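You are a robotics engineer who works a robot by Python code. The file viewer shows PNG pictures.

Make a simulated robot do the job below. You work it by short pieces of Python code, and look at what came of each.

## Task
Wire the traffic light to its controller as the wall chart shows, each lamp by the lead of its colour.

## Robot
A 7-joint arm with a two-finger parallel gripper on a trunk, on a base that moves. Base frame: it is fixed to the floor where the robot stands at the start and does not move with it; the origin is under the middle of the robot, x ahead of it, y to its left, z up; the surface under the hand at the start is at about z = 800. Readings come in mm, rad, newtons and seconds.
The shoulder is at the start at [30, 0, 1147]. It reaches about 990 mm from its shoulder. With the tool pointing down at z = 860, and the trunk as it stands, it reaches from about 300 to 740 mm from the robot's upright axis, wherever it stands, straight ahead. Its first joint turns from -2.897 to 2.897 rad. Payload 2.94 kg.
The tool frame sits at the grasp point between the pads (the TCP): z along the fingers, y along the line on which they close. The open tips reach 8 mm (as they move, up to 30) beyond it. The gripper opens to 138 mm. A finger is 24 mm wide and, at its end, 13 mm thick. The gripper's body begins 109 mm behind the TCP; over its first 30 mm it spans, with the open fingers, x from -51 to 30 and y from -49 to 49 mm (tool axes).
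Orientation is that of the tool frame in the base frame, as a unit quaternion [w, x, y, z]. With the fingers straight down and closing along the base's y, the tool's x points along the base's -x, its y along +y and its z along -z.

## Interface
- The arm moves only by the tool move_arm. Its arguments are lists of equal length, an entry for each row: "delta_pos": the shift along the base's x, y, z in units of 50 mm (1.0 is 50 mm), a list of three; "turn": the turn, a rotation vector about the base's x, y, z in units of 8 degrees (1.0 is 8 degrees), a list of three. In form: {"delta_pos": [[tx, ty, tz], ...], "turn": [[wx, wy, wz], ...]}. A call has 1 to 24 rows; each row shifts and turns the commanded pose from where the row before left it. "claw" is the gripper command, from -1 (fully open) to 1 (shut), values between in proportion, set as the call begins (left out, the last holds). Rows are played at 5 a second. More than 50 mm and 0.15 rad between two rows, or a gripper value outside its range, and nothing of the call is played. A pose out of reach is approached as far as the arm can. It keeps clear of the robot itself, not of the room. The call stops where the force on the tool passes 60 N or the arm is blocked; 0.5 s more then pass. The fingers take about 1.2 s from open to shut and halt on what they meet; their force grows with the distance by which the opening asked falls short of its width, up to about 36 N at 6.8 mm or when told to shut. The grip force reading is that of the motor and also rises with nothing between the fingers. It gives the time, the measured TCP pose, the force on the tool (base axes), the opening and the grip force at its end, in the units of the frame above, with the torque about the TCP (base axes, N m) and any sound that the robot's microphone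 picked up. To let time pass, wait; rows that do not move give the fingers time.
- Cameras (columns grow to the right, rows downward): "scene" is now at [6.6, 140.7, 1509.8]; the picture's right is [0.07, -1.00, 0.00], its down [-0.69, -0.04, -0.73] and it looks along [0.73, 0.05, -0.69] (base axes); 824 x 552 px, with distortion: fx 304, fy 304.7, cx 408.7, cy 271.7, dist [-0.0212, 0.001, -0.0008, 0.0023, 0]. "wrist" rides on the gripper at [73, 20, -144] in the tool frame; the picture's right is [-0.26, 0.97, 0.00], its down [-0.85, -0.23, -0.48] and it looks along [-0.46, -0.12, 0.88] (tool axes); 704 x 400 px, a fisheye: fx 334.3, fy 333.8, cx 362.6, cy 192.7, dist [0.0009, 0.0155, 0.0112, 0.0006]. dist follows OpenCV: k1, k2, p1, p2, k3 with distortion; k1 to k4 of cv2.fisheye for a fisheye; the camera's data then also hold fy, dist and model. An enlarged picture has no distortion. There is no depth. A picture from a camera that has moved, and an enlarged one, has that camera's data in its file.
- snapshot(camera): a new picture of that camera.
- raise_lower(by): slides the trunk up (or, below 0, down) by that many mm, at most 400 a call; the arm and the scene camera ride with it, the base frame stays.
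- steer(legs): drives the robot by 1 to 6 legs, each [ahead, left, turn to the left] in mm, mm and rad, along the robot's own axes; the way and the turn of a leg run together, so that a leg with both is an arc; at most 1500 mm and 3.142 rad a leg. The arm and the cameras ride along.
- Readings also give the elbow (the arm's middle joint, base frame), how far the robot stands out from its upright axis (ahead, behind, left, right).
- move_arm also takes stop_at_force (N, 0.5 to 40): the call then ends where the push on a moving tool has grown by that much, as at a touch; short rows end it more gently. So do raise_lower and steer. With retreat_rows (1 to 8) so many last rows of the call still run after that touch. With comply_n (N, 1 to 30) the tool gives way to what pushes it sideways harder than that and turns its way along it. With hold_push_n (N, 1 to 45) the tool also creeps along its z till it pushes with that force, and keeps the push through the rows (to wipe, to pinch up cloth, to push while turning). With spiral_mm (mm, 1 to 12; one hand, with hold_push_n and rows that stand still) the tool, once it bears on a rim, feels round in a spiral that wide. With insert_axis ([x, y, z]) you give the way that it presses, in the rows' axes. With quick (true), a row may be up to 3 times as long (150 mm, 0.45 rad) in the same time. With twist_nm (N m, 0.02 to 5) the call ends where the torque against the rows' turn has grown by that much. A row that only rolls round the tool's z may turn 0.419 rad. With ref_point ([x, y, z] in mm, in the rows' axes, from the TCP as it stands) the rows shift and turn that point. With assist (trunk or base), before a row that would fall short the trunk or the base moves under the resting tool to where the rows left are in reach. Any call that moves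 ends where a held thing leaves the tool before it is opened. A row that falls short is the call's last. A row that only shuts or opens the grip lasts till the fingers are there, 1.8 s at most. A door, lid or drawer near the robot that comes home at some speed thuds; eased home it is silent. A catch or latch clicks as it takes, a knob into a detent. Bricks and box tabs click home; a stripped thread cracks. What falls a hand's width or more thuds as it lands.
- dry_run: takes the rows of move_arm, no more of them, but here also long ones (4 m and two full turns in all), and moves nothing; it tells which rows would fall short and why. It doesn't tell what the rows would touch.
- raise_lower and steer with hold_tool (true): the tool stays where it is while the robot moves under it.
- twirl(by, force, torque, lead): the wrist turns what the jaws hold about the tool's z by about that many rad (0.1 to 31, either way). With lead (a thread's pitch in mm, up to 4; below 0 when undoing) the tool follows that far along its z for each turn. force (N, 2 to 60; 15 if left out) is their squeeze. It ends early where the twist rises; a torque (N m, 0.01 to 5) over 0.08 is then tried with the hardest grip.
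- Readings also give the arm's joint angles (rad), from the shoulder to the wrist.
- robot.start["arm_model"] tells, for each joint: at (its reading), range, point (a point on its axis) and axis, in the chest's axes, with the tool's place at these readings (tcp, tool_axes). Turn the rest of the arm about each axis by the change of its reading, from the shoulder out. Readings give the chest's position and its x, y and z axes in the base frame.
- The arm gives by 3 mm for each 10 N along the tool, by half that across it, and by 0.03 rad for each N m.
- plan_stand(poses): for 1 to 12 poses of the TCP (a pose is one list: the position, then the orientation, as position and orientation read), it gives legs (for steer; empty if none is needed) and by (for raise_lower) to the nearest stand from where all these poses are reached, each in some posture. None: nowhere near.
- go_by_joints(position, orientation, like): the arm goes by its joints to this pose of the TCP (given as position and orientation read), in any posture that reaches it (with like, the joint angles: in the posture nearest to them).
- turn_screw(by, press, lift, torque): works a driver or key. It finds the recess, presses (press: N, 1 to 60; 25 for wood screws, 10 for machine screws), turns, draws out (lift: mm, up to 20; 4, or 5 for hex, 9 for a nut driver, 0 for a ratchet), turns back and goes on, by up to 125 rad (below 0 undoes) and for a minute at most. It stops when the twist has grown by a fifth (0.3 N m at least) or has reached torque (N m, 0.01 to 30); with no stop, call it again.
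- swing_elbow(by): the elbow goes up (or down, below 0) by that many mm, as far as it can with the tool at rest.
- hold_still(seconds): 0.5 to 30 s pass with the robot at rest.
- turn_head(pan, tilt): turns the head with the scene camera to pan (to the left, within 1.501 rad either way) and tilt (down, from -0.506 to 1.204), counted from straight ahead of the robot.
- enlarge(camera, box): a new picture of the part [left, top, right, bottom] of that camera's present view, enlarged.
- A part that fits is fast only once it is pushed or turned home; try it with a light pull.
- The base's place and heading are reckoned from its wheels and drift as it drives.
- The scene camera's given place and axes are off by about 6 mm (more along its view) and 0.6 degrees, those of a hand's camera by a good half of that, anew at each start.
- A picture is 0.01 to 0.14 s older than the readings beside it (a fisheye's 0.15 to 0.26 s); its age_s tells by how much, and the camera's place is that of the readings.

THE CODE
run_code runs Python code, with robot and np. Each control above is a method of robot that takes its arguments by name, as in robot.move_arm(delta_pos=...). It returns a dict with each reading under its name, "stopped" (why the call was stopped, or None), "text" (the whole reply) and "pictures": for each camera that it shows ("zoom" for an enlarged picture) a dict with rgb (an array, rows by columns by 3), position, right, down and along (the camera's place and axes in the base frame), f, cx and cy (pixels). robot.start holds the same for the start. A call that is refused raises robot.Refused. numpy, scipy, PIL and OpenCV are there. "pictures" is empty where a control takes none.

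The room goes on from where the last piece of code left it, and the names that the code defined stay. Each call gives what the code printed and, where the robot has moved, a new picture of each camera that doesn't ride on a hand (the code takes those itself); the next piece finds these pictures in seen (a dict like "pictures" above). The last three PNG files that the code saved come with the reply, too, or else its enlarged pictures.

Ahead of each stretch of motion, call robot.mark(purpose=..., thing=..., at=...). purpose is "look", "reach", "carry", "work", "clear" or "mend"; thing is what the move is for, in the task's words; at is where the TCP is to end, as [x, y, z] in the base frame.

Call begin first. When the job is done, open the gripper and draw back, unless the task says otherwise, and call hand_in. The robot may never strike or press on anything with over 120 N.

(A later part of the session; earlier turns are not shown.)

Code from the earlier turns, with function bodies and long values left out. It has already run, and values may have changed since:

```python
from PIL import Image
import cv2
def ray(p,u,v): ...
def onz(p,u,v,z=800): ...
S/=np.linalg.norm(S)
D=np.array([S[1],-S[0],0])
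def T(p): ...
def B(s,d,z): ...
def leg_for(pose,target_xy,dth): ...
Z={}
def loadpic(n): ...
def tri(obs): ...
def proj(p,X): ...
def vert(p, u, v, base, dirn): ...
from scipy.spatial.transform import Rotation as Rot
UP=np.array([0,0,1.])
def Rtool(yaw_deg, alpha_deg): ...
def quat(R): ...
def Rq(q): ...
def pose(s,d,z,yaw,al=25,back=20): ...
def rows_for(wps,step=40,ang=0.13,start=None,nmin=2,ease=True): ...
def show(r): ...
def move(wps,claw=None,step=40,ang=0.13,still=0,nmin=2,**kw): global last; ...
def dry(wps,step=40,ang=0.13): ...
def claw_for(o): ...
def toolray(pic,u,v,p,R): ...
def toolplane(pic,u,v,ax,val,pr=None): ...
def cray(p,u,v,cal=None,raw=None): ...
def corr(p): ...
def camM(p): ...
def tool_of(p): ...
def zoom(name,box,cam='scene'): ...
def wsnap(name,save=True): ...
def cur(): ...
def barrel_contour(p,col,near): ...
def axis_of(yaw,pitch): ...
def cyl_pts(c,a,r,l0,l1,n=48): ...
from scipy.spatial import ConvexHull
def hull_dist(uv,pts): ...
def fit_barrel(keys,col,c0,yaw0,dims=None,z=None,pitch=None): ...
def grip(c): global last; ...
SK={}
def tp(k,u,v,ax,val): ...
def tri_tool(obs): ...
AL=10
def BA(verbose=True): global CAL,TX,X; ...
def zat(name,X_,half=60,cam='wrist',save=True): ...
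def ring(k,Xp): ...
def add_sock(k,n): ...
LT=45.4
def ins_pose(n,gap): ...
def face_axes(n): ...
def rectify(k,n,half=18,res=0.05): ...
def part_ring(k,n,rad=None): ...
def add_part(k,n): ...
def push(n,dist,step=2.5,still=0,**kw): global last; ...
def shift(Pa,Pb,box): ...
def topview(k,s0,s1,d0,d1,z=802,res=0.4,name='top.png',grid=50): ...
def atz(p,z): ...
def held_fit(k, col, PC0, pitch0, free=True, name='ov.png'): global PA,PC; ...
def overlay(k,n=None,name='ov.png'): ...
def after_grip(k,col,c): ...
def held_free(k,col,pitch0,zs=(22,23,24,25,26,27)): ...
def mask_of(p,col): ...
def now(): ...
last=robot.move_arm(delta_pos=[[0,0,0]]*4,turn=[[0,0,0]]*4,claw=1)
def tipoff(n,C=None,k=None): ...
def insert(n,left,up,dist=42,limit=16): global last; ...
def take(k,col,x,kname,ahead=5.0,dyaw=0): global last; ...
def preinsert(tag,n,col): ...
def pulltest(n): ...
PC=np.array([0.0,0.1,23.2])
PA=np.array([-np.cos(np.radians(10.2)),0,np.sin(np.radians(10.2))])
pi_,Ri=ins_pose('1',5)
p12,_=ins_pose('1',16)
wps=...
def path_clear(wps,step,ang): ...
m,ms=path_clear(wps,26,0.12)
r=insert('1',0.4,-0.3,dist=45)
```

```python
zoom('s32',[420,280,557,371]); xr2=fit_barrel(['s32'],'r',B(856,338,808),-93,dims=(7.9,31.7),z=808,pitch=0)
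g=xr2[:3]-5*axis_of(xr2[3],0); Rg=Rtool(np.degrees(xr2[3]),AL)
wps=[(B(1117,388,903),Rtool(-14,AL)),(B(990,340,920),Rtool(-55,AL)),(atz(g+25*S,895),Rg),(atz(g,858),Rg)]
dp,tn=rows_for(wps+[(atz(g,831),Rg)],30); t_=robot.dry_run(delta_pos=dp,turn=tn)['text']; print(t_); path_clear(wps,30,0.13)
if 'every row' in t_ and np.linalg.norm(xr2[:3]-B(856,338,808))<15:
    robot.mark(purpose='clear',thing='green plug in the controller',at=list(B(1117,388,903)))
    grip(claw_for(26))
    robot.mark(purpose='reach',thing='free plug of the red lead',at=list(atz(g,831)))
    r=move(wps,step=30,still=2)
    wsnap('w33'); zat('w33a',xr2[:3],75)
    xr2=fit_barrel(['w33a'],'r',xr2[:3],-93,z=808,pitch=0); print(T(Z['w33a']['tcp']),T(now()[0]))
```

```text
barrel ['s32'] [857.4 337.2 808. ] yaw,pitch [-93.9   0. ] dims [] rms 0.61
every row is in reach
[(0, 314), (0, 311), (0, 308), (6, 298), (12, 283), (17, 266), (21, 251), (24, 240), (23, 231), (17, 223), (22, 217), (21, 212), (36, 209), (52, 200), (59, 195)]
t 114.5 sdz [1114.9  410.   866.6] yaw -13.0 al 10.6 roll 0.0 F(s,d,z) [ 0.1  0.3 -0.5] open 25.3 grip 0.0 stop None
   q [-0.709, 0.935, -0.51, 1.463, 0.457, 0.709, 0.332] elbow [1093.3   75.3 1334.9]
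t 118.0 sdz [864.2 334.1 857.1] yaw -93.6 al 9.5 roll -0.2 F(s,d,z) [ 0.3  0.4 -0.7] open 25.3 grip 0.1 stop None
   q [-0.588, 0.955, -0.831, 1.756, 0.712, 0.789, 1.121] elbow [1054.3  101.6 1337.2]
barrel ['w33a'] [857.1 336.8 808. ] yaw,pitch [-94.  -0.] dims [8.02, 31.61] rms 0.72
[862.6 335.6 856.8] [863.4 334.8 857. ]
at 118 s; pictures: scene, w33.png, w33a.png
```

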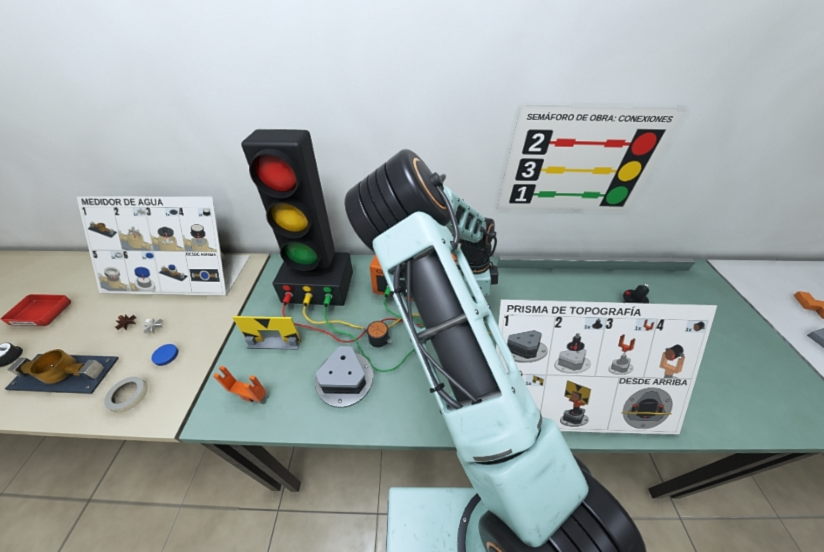

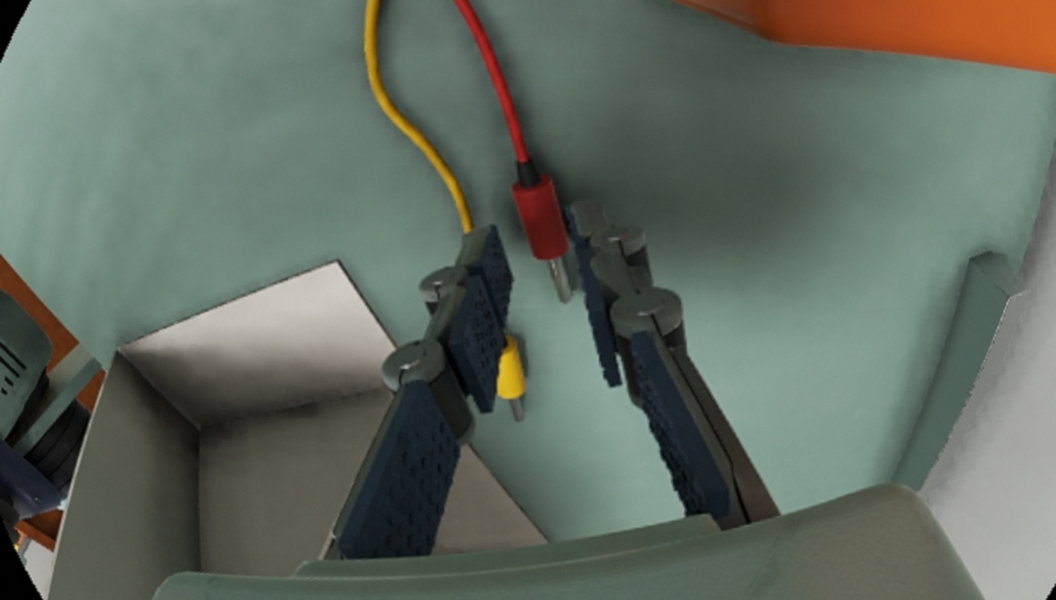

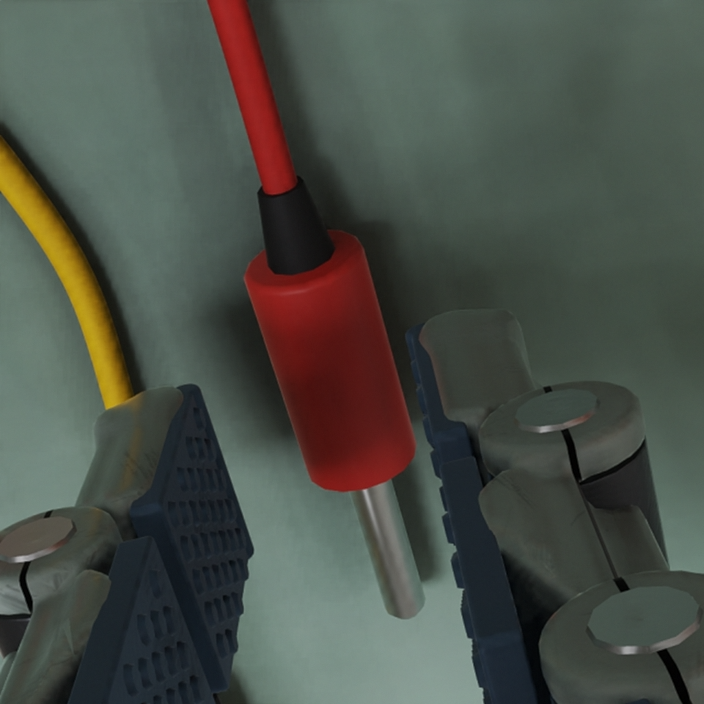

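```python
q=corr(Z['w33a']); fr=axis_of(xr2[3],0); lr=np.cross(UP,fr); offs=[]
for uv in [(60,245),(90,310),(118,400)]:
    e=onz(q,*uv,802.3)-xr2[:3]; print(round(e@fr,1),round(e@lr,1)); offs.append(e@lr)
if min(offs)>28.5:
    take('w33a','r',xr2,'w34a')
```

```text
-23.9 -30.9
-13.9 -30.5
0.6 -31.6
at 118 s; pictures: none, as the robot has not moved
```

```python
xr3=xr2.copy(); xr3[:3]+=0.8*lr
take('w33a','r',xr3,'w34a')
```

```text
t 120.4 sdz [862.4 337.6 831.5] yaw -94.1 al 10.0 roll -0.1 F(s,d,z) [-0.3  0.5  0.7] open 25.3 grip 0.0 stop stopped in row 9: the force on the tool changed by as much as was asked; the commanded pose now lies on the row's line, as far along as the tool got
   q [-0.569, 1.005, -0.798, 1.738, 0.737, 0.75, 1.127] elbow [1056.6  108.5 1319.1]
t 122.0 sdz [862.4 337.7 831.3] yaw -94.1 al 10.0 roll -0.1 F(s,d,z) [ 0.5 -0.2  3.4] open 15.9 grip 35.8 stop None
   q [-0.569, 1.005, -0.798, 1.737, 0.737, 0.75, 1.127] elbow [1056.6  108.5 1319.1]
w34a [-0.61, 0.09, 23.58] rms 1.05 99
by table [-1.6 -0.1 24.4] 9.974563756093026
held [-0.35, 0.17, 22.9] pitch 11.20 rms 0.91
at 122 s; pictures: scene, ov.png
```

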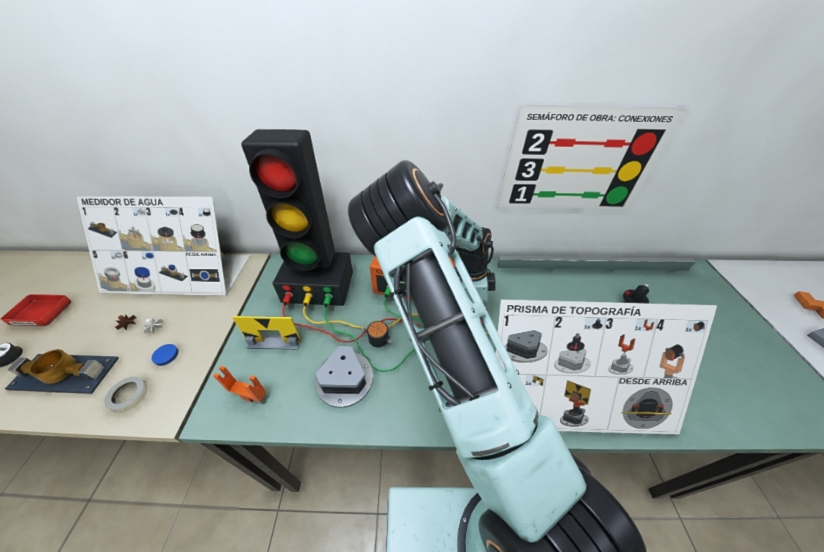

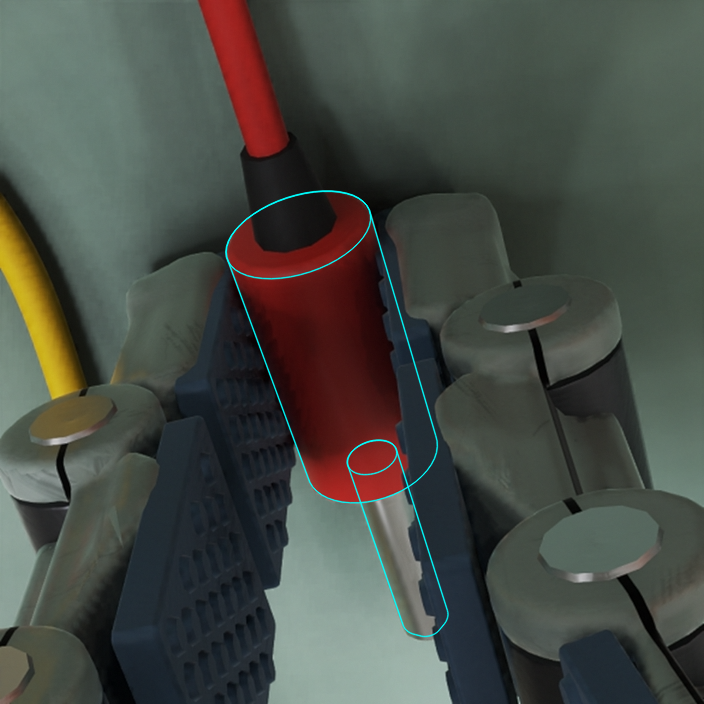

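```python
PC=np.array([-0.35,0.1,23.1]); PA=np.array([-np.cos(np.radians(10.1)),0,np.sin(np.radians(10.1))])
for n in '23': SK[n]=SK[n]+0.6*face_axes(n)[1]
pi_,Ri=ins_pose('2',5); p12,_=ins_pose('2',16); print(T(pi_))
wps=[(B(868,338,865),Rtool(-86,AL)),(B(925,335,885),Rtool(-50,AL)),(B(1000,330,884),Rtool(-20,AL)),(p12+UP*3,Ri),(pi_,Ri)]
m,ms=path_clear(wps,20,0.11)
if m>=8 and ms>50:
    robot.mark(purpose='carry',thing='red lead, plug to socket 2 of the controller',at=list(pi_))
    r=move(wps,step=20,ang=0.11,still=2)
    preinsert('w35','2','r')
    zoom('s35',[300,250,540,410]); Image.fromarray(Z['s35']['rgb']).save('s35.png')
```

```text
[1064.4  363.   868. ]
[(57, 194), (52, 189), (45, 184), (38, 180), (31, 177), (29, 176), (22, 175), (19, 176), (24, 177), (23, 179), (17, 183), (20, 188), (22, 194), (23, 207), (23, 225), (20, 242), (15, 252), (4, 252)]
t 126.0 sdz [1064.7  363.5  866.2] yaw -13.2 al 10.2 roll 0.5 F(s,d,z) [-0.1 -0.1 -0.3] open 15.9 grip 35.6 stop None
   q [-0.656, 0.796, -0.452, 1.735, 0.438, 0.552, 0.244] elbow [1064.8   57.9 1376. ]
w35p [3.74, 2.74, 9.11] rms 4.28 54
ring w352 2 [0.39, -0.52] n 699 rms 0.13 [1051.7  416.3  845.8]
tip: left 0.07 depth -5.19 up -0.97 | axis yaw err -0.07 pitch 0.08
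tip: left 0.08 depth -4.85 up -1.07 | axis yaw err -0.07 pitch 0.08
at 126 s; pictures: scene, w35.png, ov.png, s35.png
```

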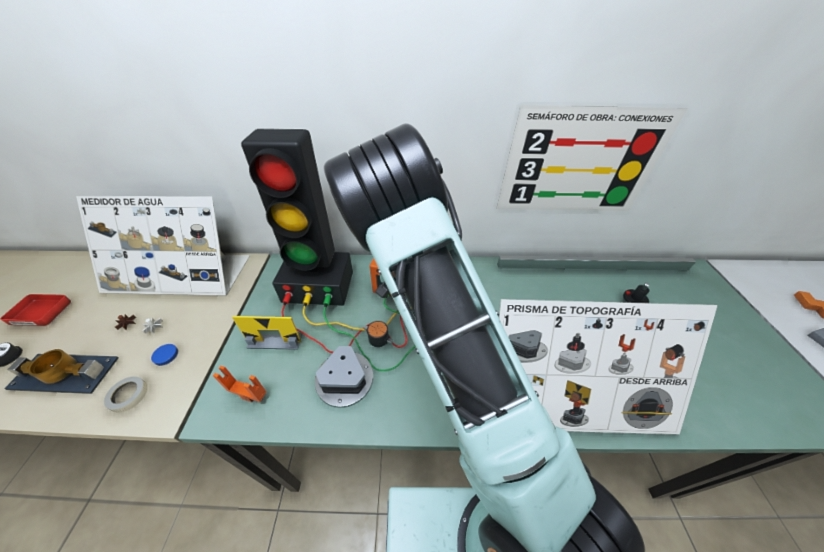

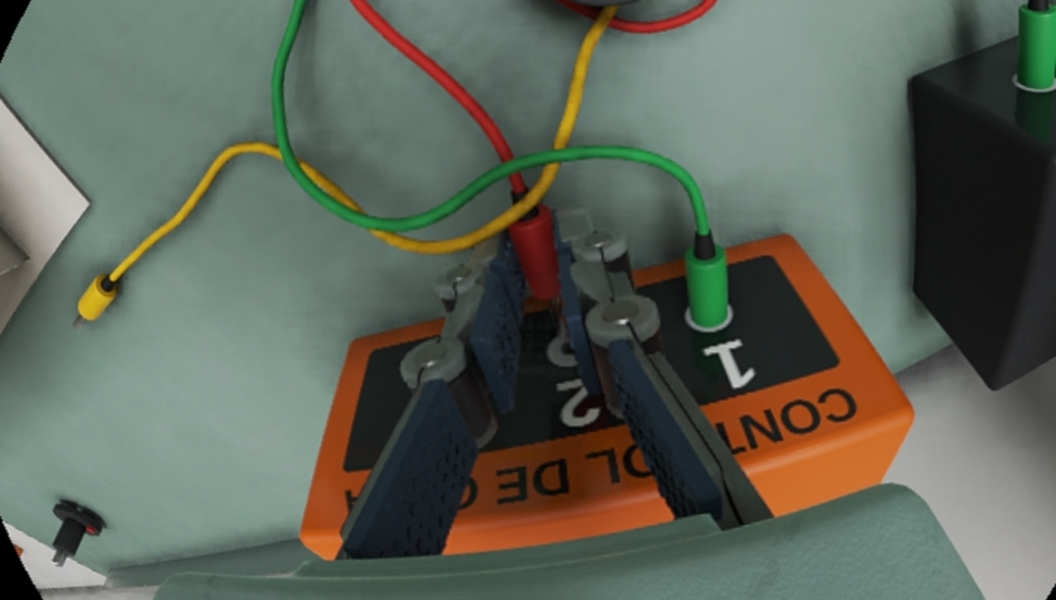

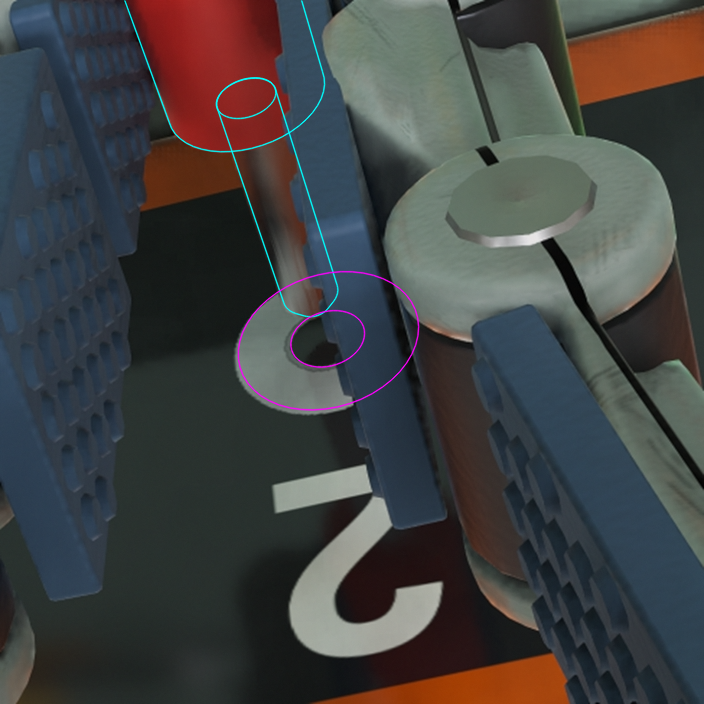

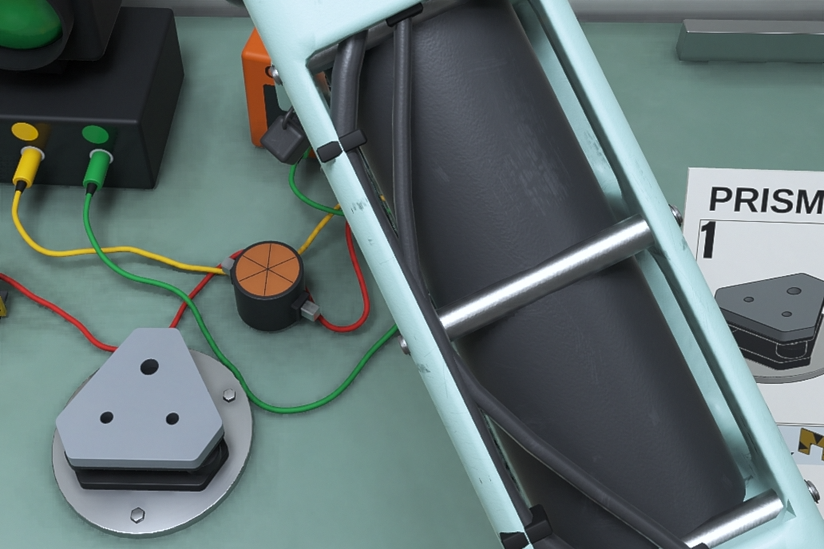

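```python
robot.mark(purpose='work',thing='red lead, plug into socket 2 of the controller',at=list(ins_pose('2',-29.6)[0]))
r=insert('2',0.1,-1.3,dist=45)
if r.get('heard'): pulltest('2')
zat('w36',SK['2'],58,save=False); overlay('w36','2')
zat('w363',SK['3'],58,save=False); part_ring('w363','3'); wsnap('w36w')
zoom('w36y',[0,120,116,236],'wrist'); Image.fromarray(Z['w36y']['rgb']).save('w36y.png')
```

```text
t 131.2 sdz [1056.8  395.5  867.4] yaw -13.3 al 9.8 roll -0.2 F(s,d,z) [-1.  -2.6  1.7] open 15.9 grip 36.2 stop stopped in row 23: the force on the tool changed by as much as was asked; the commanded pose now lies on the row's line, as far along as the tool got
   q [-0.609, 0.859, -0.457, 1.595, 0.419, 0.639, 0.25] elbow [1060.6   78.3 1356.6]
   heard: snap
tip: left 0.12 depth 28.62 up 0.08 | axis yaw err -0.18 pitch -0.35
t 132.5 sdz [1056.8  395.2  867. ] yaw -13.3 al 10.4 roll -0.0 F(s,d,z) [-1.8  1.2  1.2] open 15.9 grip 35.7 stop None
   q [-0.614, 0.853, -0.459, 1.609, 0.421, 0.62, 0.251] elbow [1062.8   76.3 1357.9]
    {'mean force': [-0.61, -2.27, 1.39], "joints allow a turn about the tool's z of": [3.142, -4.189]} torque [-0.08, 0.03, -0.03]
tip: left -0.44 depth 28.94 up -0.39 | axis yaw err -0.17 pitch 0.26
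pull 1.5000893440746401
ring w363 3 [0.57, -0.3, 10.0] n 1141 rms 0.05 [993.2 402.6 845.6]
at 133 s; pictures: scene, ov.png, w36w.png, w36y.png
```

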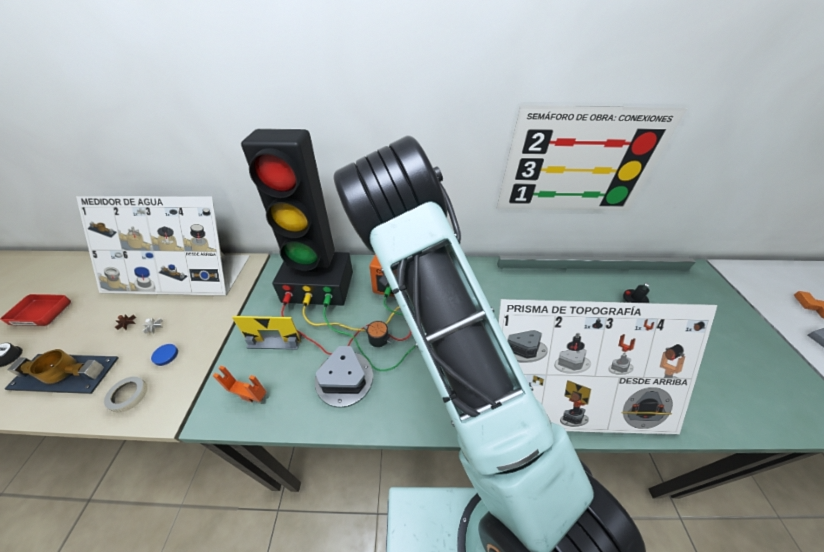

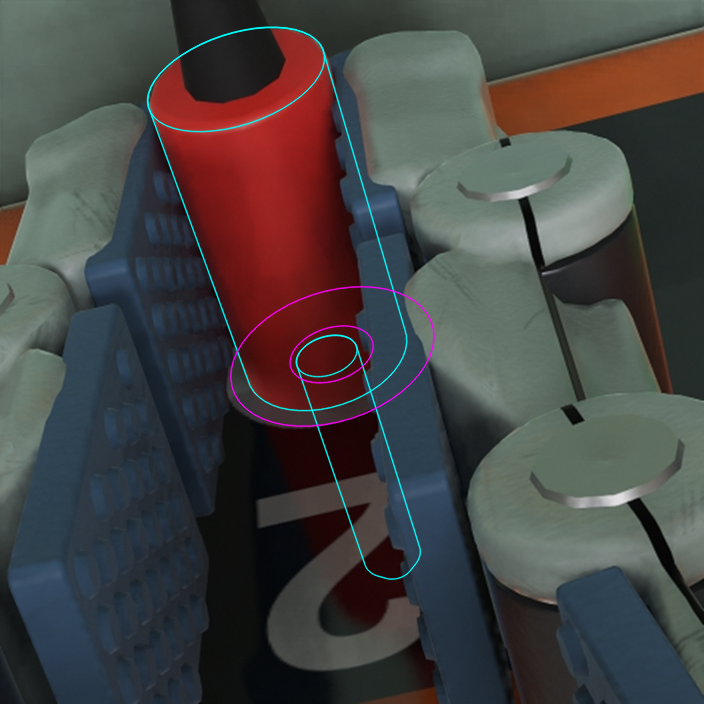

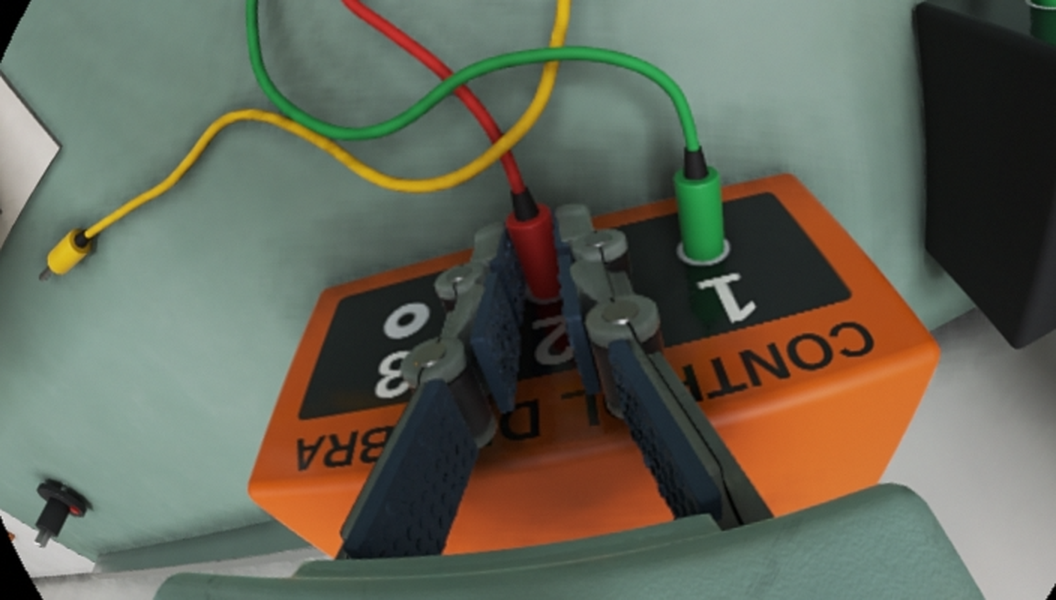

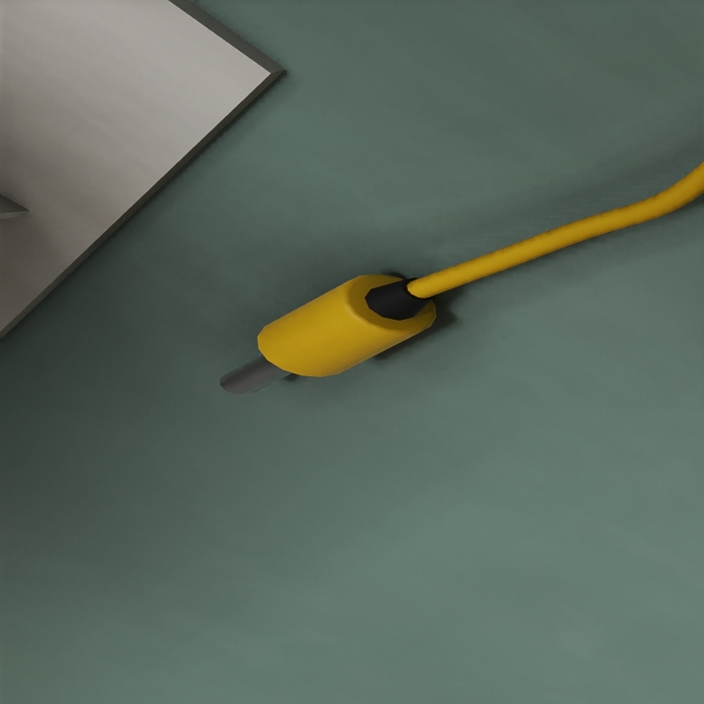

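```python
c_=onz(corr(Z['w36y']),347,326,808)
xy2=fit_barrel(['w36y'],'y',c_,-100,dims=(7.9,31.7),z=808.5)
xy2=fit_barrel(['w36y'],'y',c_,-100,dims=(7.9,31.7),z=808,pitch=0)
g=xy2[:3]-5*axis_of(xy2[3],0); Rg=Rtool(np.degrees(xy2[3]),AL)
print('wrist',T(atz(g,831)-272*Rg[:,2]),'axis at sign top',T(atz(g,831)-236*Rg[:,2]))
wps=[(B(1059,382,905),Rtool(-14,AL)),(B(950,330,925),Rtool(-60,AL)),(atz(g+25*S+5*D,897),Rg),(atz(g,860),Rg)]
dp,tn=rows_for(wps+[(atz(g,831),Rg)],30); t_=robot.dry_run(delta_pos=dp,turn=tn)['text']; print(t_); path_clear(wps,30,0.13)
for uv in [(418,40),(612,75),(368,95),(515,180)]: print(tp('s7h',*uv,1,0))
```

```text
barrel ['w36y'] [813.7 281.8 808.5] yaw,pitch [-96.1   0.1] dims [] rms 0.66
barrel ['w36y'] [812.9 281.7 808. ] yaw,pitch [-96.2   0. ] dims [] rms 0.72
wrist [ 864.8  287.3 1098.9] axis at sign top [ 858.6  286.6 1063.4]
every row is in reach
[(0, 255), (0, 254), (0, 257), (0, 254), (3, 246), (10, 235), (18, 223), (30, 212), (33, 199), (48, 183), (62, 167), (82, 154), (103, 145), (119, 133), (126, 128)]
[ -32.8    0.  -212. ]
[  43.7    0.  -226. ]
[ -35.7    0.  -180.2]
[  41.9    0.  -163.9]
at 133 s; pictures: scene
```

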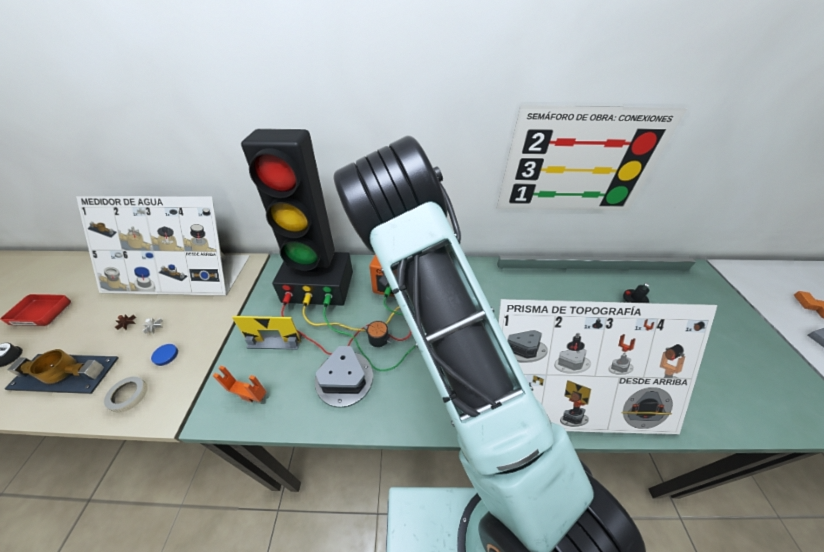

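```python
robot.mark(purpose='clear',thing='red plug in the controller',at=list(B(1059,382,905)))
grip(claw_for(26))
robot.mark(purpose='reach',thing='free plug of the yellow lead',at=list(atz(g,831)))
wps[0]=(B(1060,379,905),Rtool(-14,AL))
r=move(wps,step=30,still=2)
wsnap('w37'); zat('w37a',xy2[:3],75)
fit_barrel(['w37a'],'y',xy2[:3],-96,dims=(7.9,31.7))
xy2=fit_barrel(['w37a'],'y',xy2[:3],-96,z=808,pitch=0); print(T(Z['w37a']['tcp']),T(now()[0]))
```

```text
t 133.3 sdz [1058.3  394.1  867.2] yaw -13.2 al 10.2 roll 0.4 F(s,d,z) [-0.7 -0.7 -0.2] open 25.6 grip 0.0 stop None
   q [-0.609, 0.848, -0.45, 1.616, 0.426, 0.613, 0.243] elbow [1061.8   77.5 1360.8]
t 136.8 sdz [818.6 282.8 859.5] yaw -96.2 al 10.2 roll -0.5 F(s,d,z) [-0.2 -0.2  0.8] open 25.6 grip 0.1 stop None
   q [-0.536, 0.855, -0.815, 1.936, 0.679, 0.675, 1.056] elbow [1030.9   89.7 1361.2]
barrel ['w37a'] [816.8 282.3 813.2] yaw,pitch [-96.5  -4.9] dims [] rms 0.57
barrel ['w37a'] [814.  281.3 808. ] yaw,pitch [-95.9  -0. ] dims [8.13, 31.93] rms 0.64
[818.6 283.6 861.4] [818.6 283.2 860.4]
at 137 s; pictures: scene, w37.png, w37a.png
```

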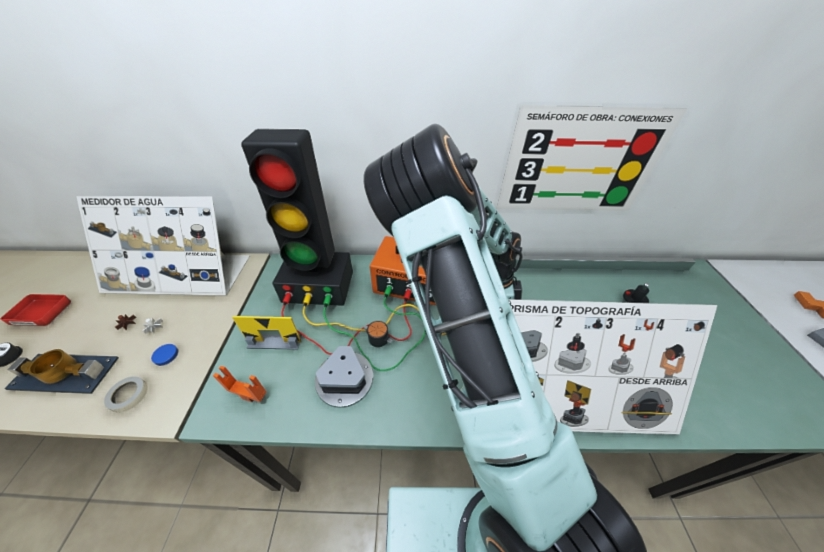

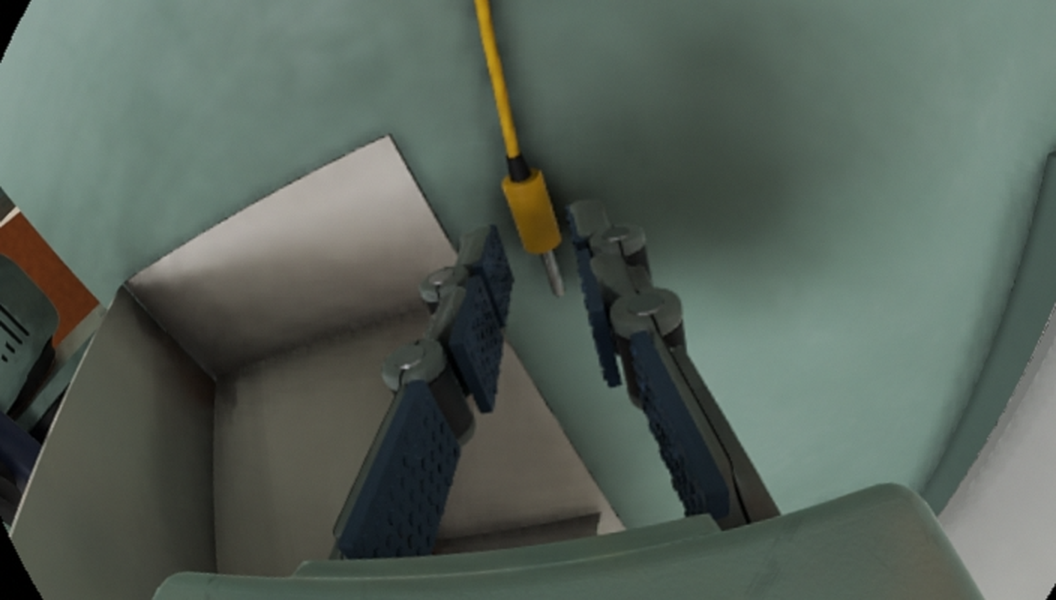

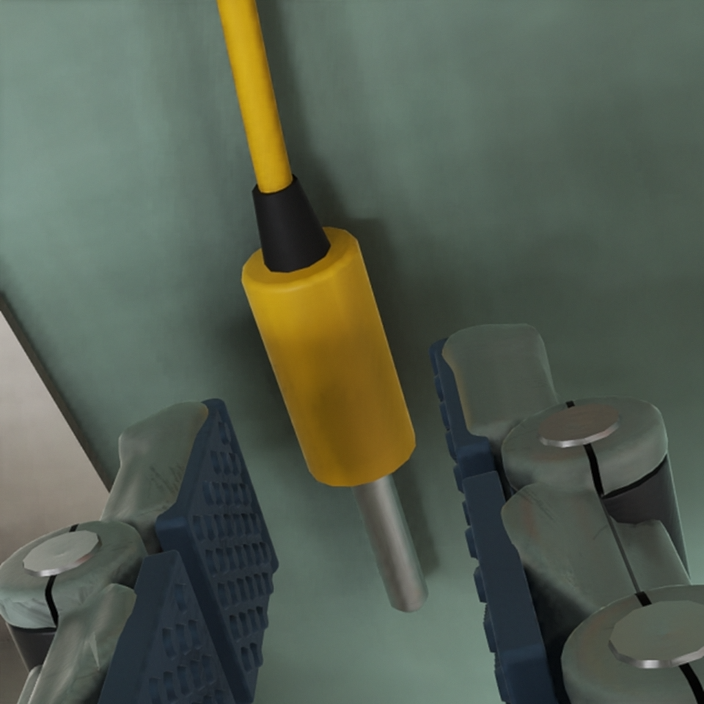

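```python
xx=fit_barrel(['w37a','w36y'],'y',xy2[:3],-96,dims=(7.95,31.8))
def ov_world(k,x,name):
    q=corr(Z[k]); im=Z[k]['rgb'].copy(); c=x[:3]; a=axis_of(x[3],x[4])
    for P in (cyl_pts(c,a,7.9,-15.85,15.85),np.vstack([cyl_pts(c,a,3.0,16,LT-1.5),cyl_pts(c,a,1.9,LT,LT)]),cyl_pts(c,a,2.7,-25.9,-25.8)):
        uv=proj(q,P); cv2.polylines(im,[(uv[ConvexHull(uv).vertices]*16).astype(np.int32)],True,(0,255,255),1,cv2.LINE_AA,4)
    Image.fromarray(im).save(name)
for pt,zz in ((0,809),(-4,810.2)):
    x_=fit_barrel(['w37a'],'y',xy2[:3],-96,dims=(7.95,31.8),z=zz,pitch=pt); ov_world('w37a',x_,f'p{-pt}.png')
```

```text
barrel ['w37a', 'w36y'] [814.9 281.7 809.5] yaw,pitch [-96.1  -1. ] dims [] rms 1.05
barrel ['w37a'] [814.6 281.6 809. ] yaw,pitch [-96.   0.] dims [] rms 1.02
barrel ['w37a'] [815.2 281.8 810.3] yaw,pitch [-96.4  -4. ] dims [] rms 1.0
at 137 s; pictures: p0.png, p4.png
```

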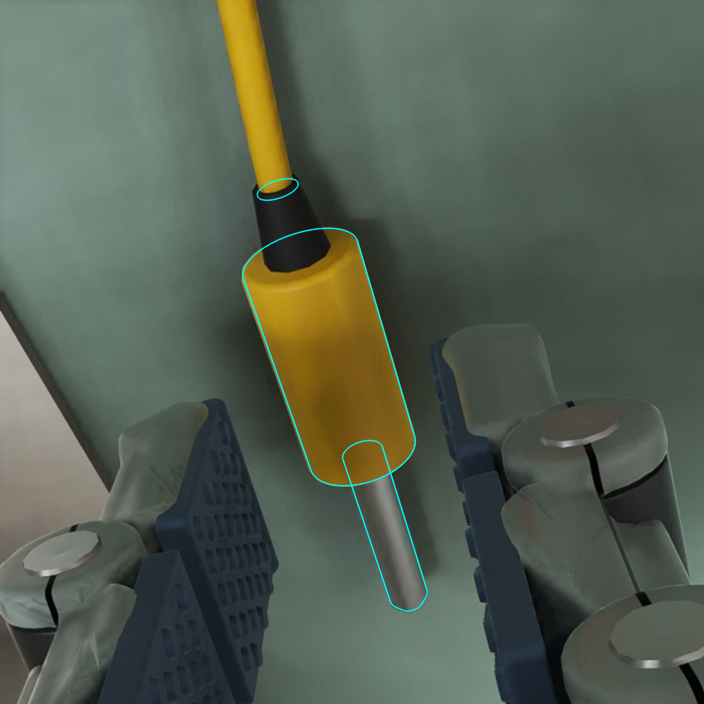

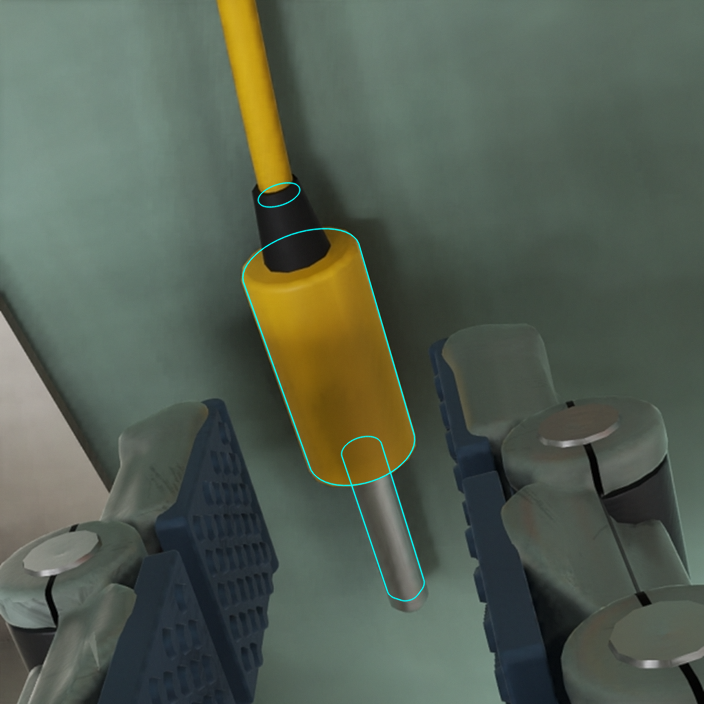

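```python
xy2[:3]=B(814.6,281.6,808)
take('w37a','y',xy2,'w38a')
PC=np.array([PC[0],0.1,23.1]); PA=np.array([-np.cos(np.radians(10.1)),0,np.sin(np.radians(10.1))]); overlay('w38a')
```

```text
t 139.5 sdz [819.5 281.5 830. ] yaw -95.7 al 9.6 roll 0.1 F(s,d,z) [-0.3 -0.3  0.8] open 25.6 grip 0.1 stop stopped in row 11: the force on the tool changed by as much as was asked; the commanded pose now lies on the row's line, as far along as the tool got
   q [-0.489, 0.888, -0.747, 1.948, 0.728, 0.602, 1.011] elbow [1024.2  103.2 1351.9]
t 141.1 sdz [819.5 281.4 829.8] yaw -95.7 al 9.7 roll 0.2 F(s,d,z) [ 0.1 -0.1  2.8] open 16.1 grip 35.9 stop None
   q [-0.489, 0.888, -0.747, 1.948, 0.728, 0.6, 1.012] elbow [1024.2  103.2 1351.9]
w38a [0.28, 0.18, 23.05] rms 1.29 102
by table [-0.6  1.3 23. ] 9.663473606150562
held [0.43, 0.23, 22.62] pitch 10.68 rms 1.19
at 141 s; pictures: scene, ov.png
```

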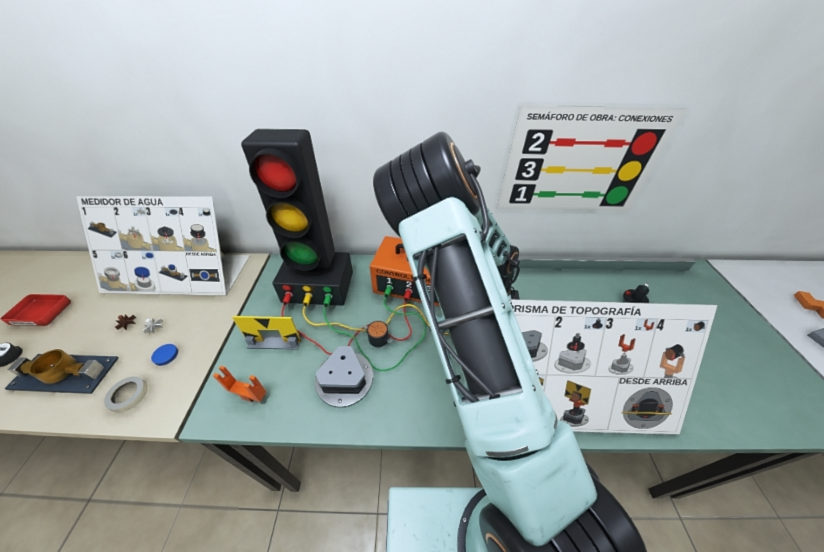

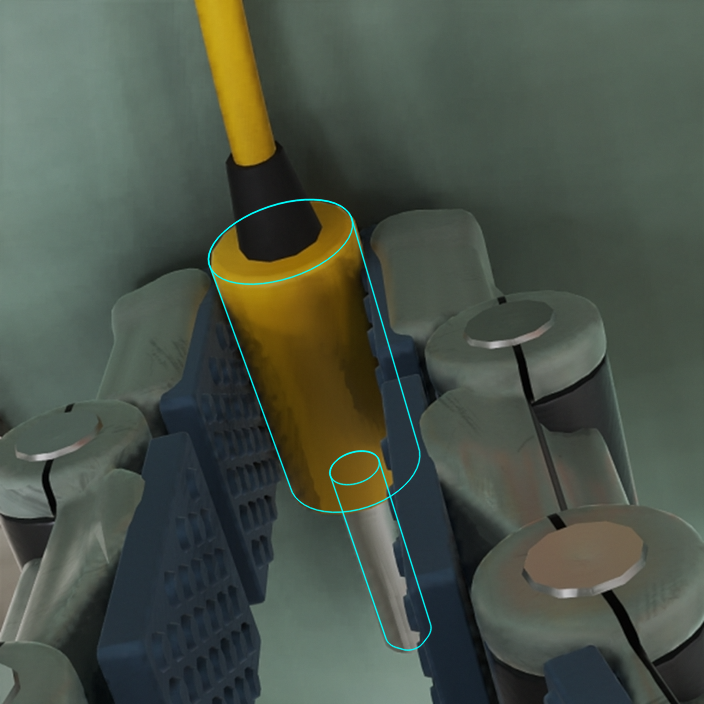

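```python
PC=np.array([0.3,0.1,23.1]); PA=np.array([-np.cos(np.radians(9.8)),0,np.sin(np.radians(9.8))])
SK['3']=B(993.4,402.7,845.5)
pi_,Ri=ins_pose('3',5); p12,_=ins_pose('3',18); print(T(pi_))
wps=[(B(826,290,865),Rtool(-88,AL)),(B(865,325,900),Rtool(-50,AL)),(B(920,322,905),Rtool(-18,AL)),(p12+UP*25-15*face_axes('3')[1],Ri)]
m,ms=path_clear(wps,20,0.11)
if m>=8 and ms>55:
    robot.mark(purpose='carry',thing='yellow lead, plug to socket 3 of the controller',at=list(pi_))
    r=move(wps,step=20,ang=0.11,still=2)
    wsnap('w39')
    zoom('s39',[300,250,540,410]); Image.fromarray(Z['s39']['rgb']).save('s39.png')
```

```text
[1005.5  350.   868.3]
[(122, 127), (114, 127), (106, 127), (96, 125), (86, 125), (77, 124), (68, 123), (61, 121), (56, 118), (48, 114), (41, 111), (39, 110), (42, 110), (30, 115), (18, 129), (16, 147), (17, 166), (18, 176)]
t 145.2 sdz [993.7 333.8 892.9] yaw -13.1 al 10.1 roll 0.3 F(s,d,z) [0.3 0.4 0. ] open 16.1 grip 35.3 stop None
   q [-0.518, 0.639, -0.401, 1.909, 0.347, 0.497, 0.166] elbow [1014.7   45.2 1416. ]
at 145 s; pictures: scene, w39.png, s39.png
```

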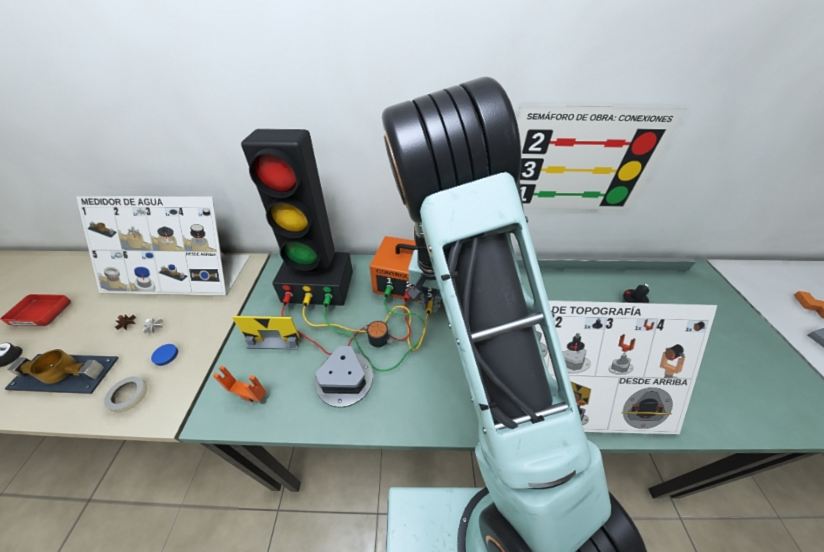

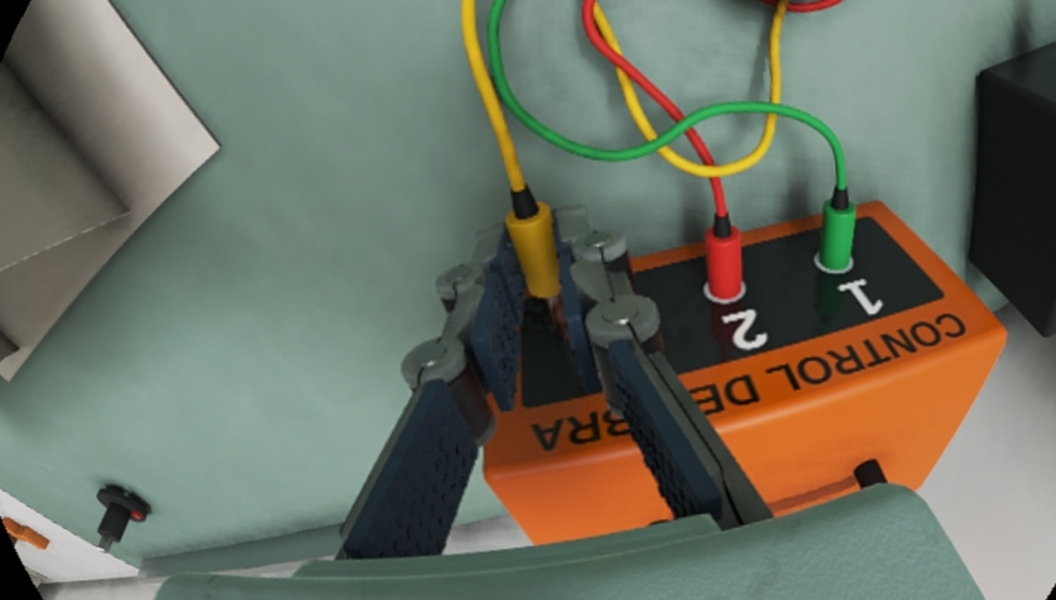

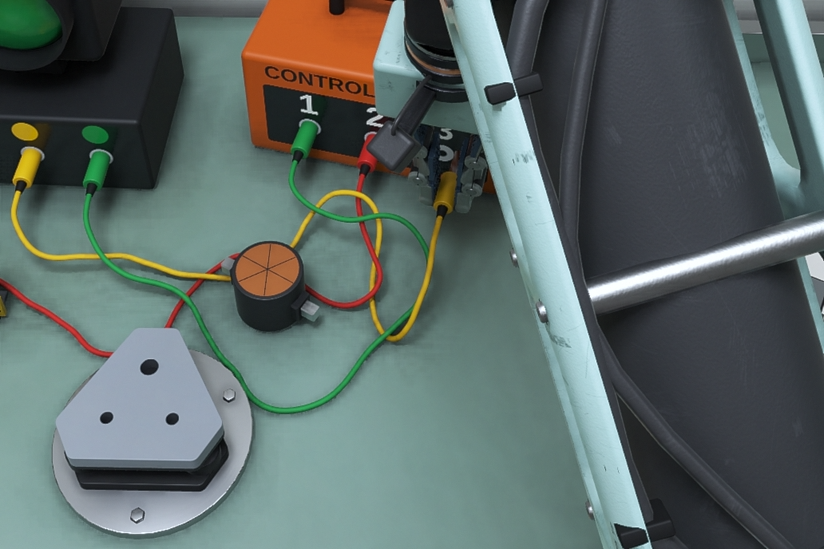

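```python
r=move([(ins_pose('3',11)[0]+UP*5,Ri),(pi_+UP*0.4,Ri)],step=10,still=2)
preinsert('w40','3','y')
```

```text
t 146.7 sdz [1004.4  350.6  866.6] yaw -13.1 al 10.0 roll -0.1 F(s,d,z) [-0.8 -0.3 -0.9] open 16.1 grip 35.7 stop None
   q [-0.532, 0.733, -0.405, 1.836, 0.393, 0.49, 0.161] elbow [1030.7   65.8 1391.1]
w40p [0.24, 0.1, 22.75] rms 1.31 95
ring w403 3 [0.21, 0.11] n 638 rms 0.16 [993.2 402.7 845.4]
tip: left -0.10 depth -3.24 up 0.06 | axis yaw err 0.02 pitch 0.21
tip: left -0.71 depth -3.66 up -0.79 | axis yaw err 0.02 pitch 0.21
at 147 s; pictures: scene, w40.png, ov.png
```

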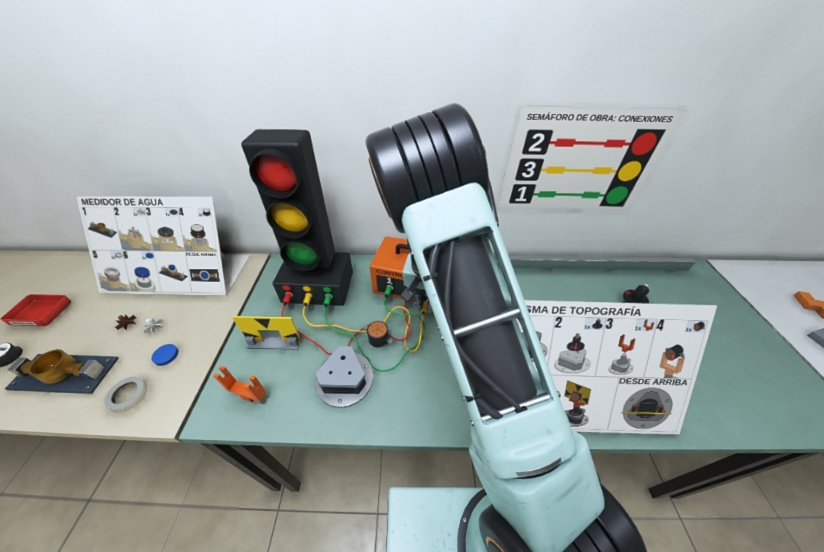

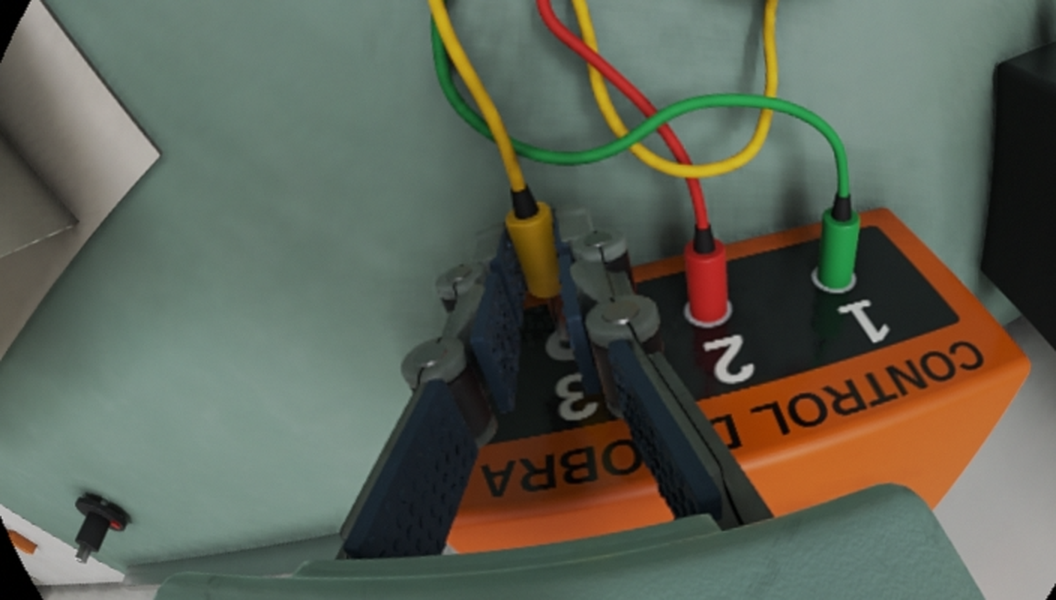

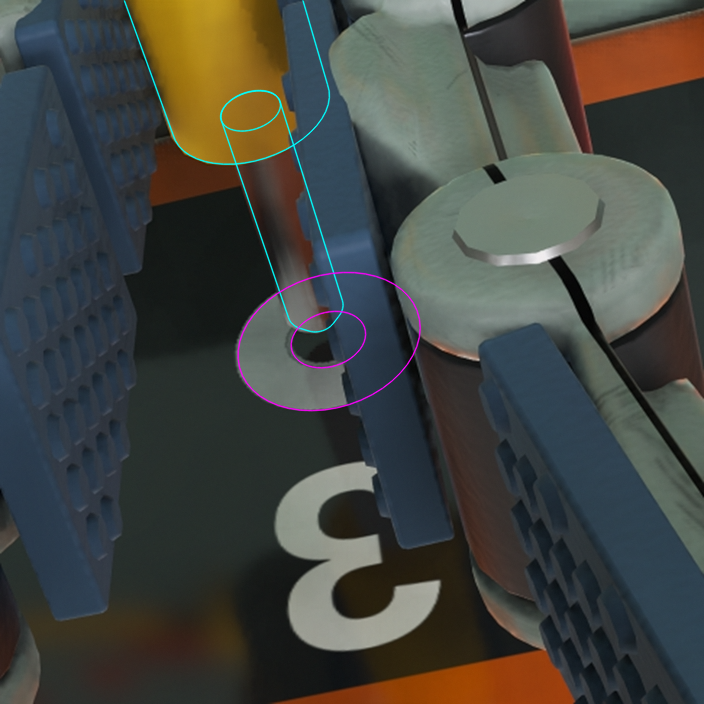

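```python
robot.mark(purpose='work',thing='yellow lead, plug into socket 3 of the controller',at=list(ins_pose('3',-29.6)[0]))
r=insert('3',-0.2,-0.5,dist=44)
def pulltest(n):
    f,l=face_axes(n); F=np.array(last['force'])@f
    d=-(3.0-F)/1.5; r=push(n,min(d,-1.0),step=1.2,still=3,stop_at_force=10); tipoff(n)
    if 'mean force' in r: print('pull',np.array(r['mean force'])@f)
if r.get('heard'): pulltest('3')
zat('w41',SK['3'],58,save=False); overlay('w41','3'); wsnap('w41w')
```

```text
t 151.9 sdz [998.1 383.2 869. ] yaw -12.9 al 9.4 roll -0.3 F(s,d,z) [ 1.5 -3.7  1.9] open 16.1 grip 36.0 stop stopped in row 23: the force on the tool changed by as much as was asked; the commanded pose now lies on the row's line, as far along as the tool got
   q [-0.48, 0.794, -0.398, 1.702, 0.382, 0.572, 0.15] elbow [1023.1   81.6 1377.1]
   heard: snap
tip: left 0.61 depth 28.95 up 0.22 | axis yaw err 0.24 pitch -0.49
t 153.4 sdz [998.  382.8 868.5] yaw -12.8 al 10.0 roll -0.0 F(s,d,z) [ 0.7  6.1 -1.8] open 16.1 grip 35.3 stop None
   q [-0.48, 0.784, -0.394, 1.723, 0.386, 0.545, 0.143] elbow [1023.5   84.8 1378.4]
    {'mean force': [5.25, -3.17, -1.39], "joints allow a turn about the tool's z of": [3.316, -4.189]} torque [-0.03, -0.07, 0.05]
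tip: left 0.22 depth 28.78 up -0.01 | axis yaw err 0.39 pitch 0.15
pull 5.620976237118264
at 153 s; pictures: scene, ov.png, w41w.png
```

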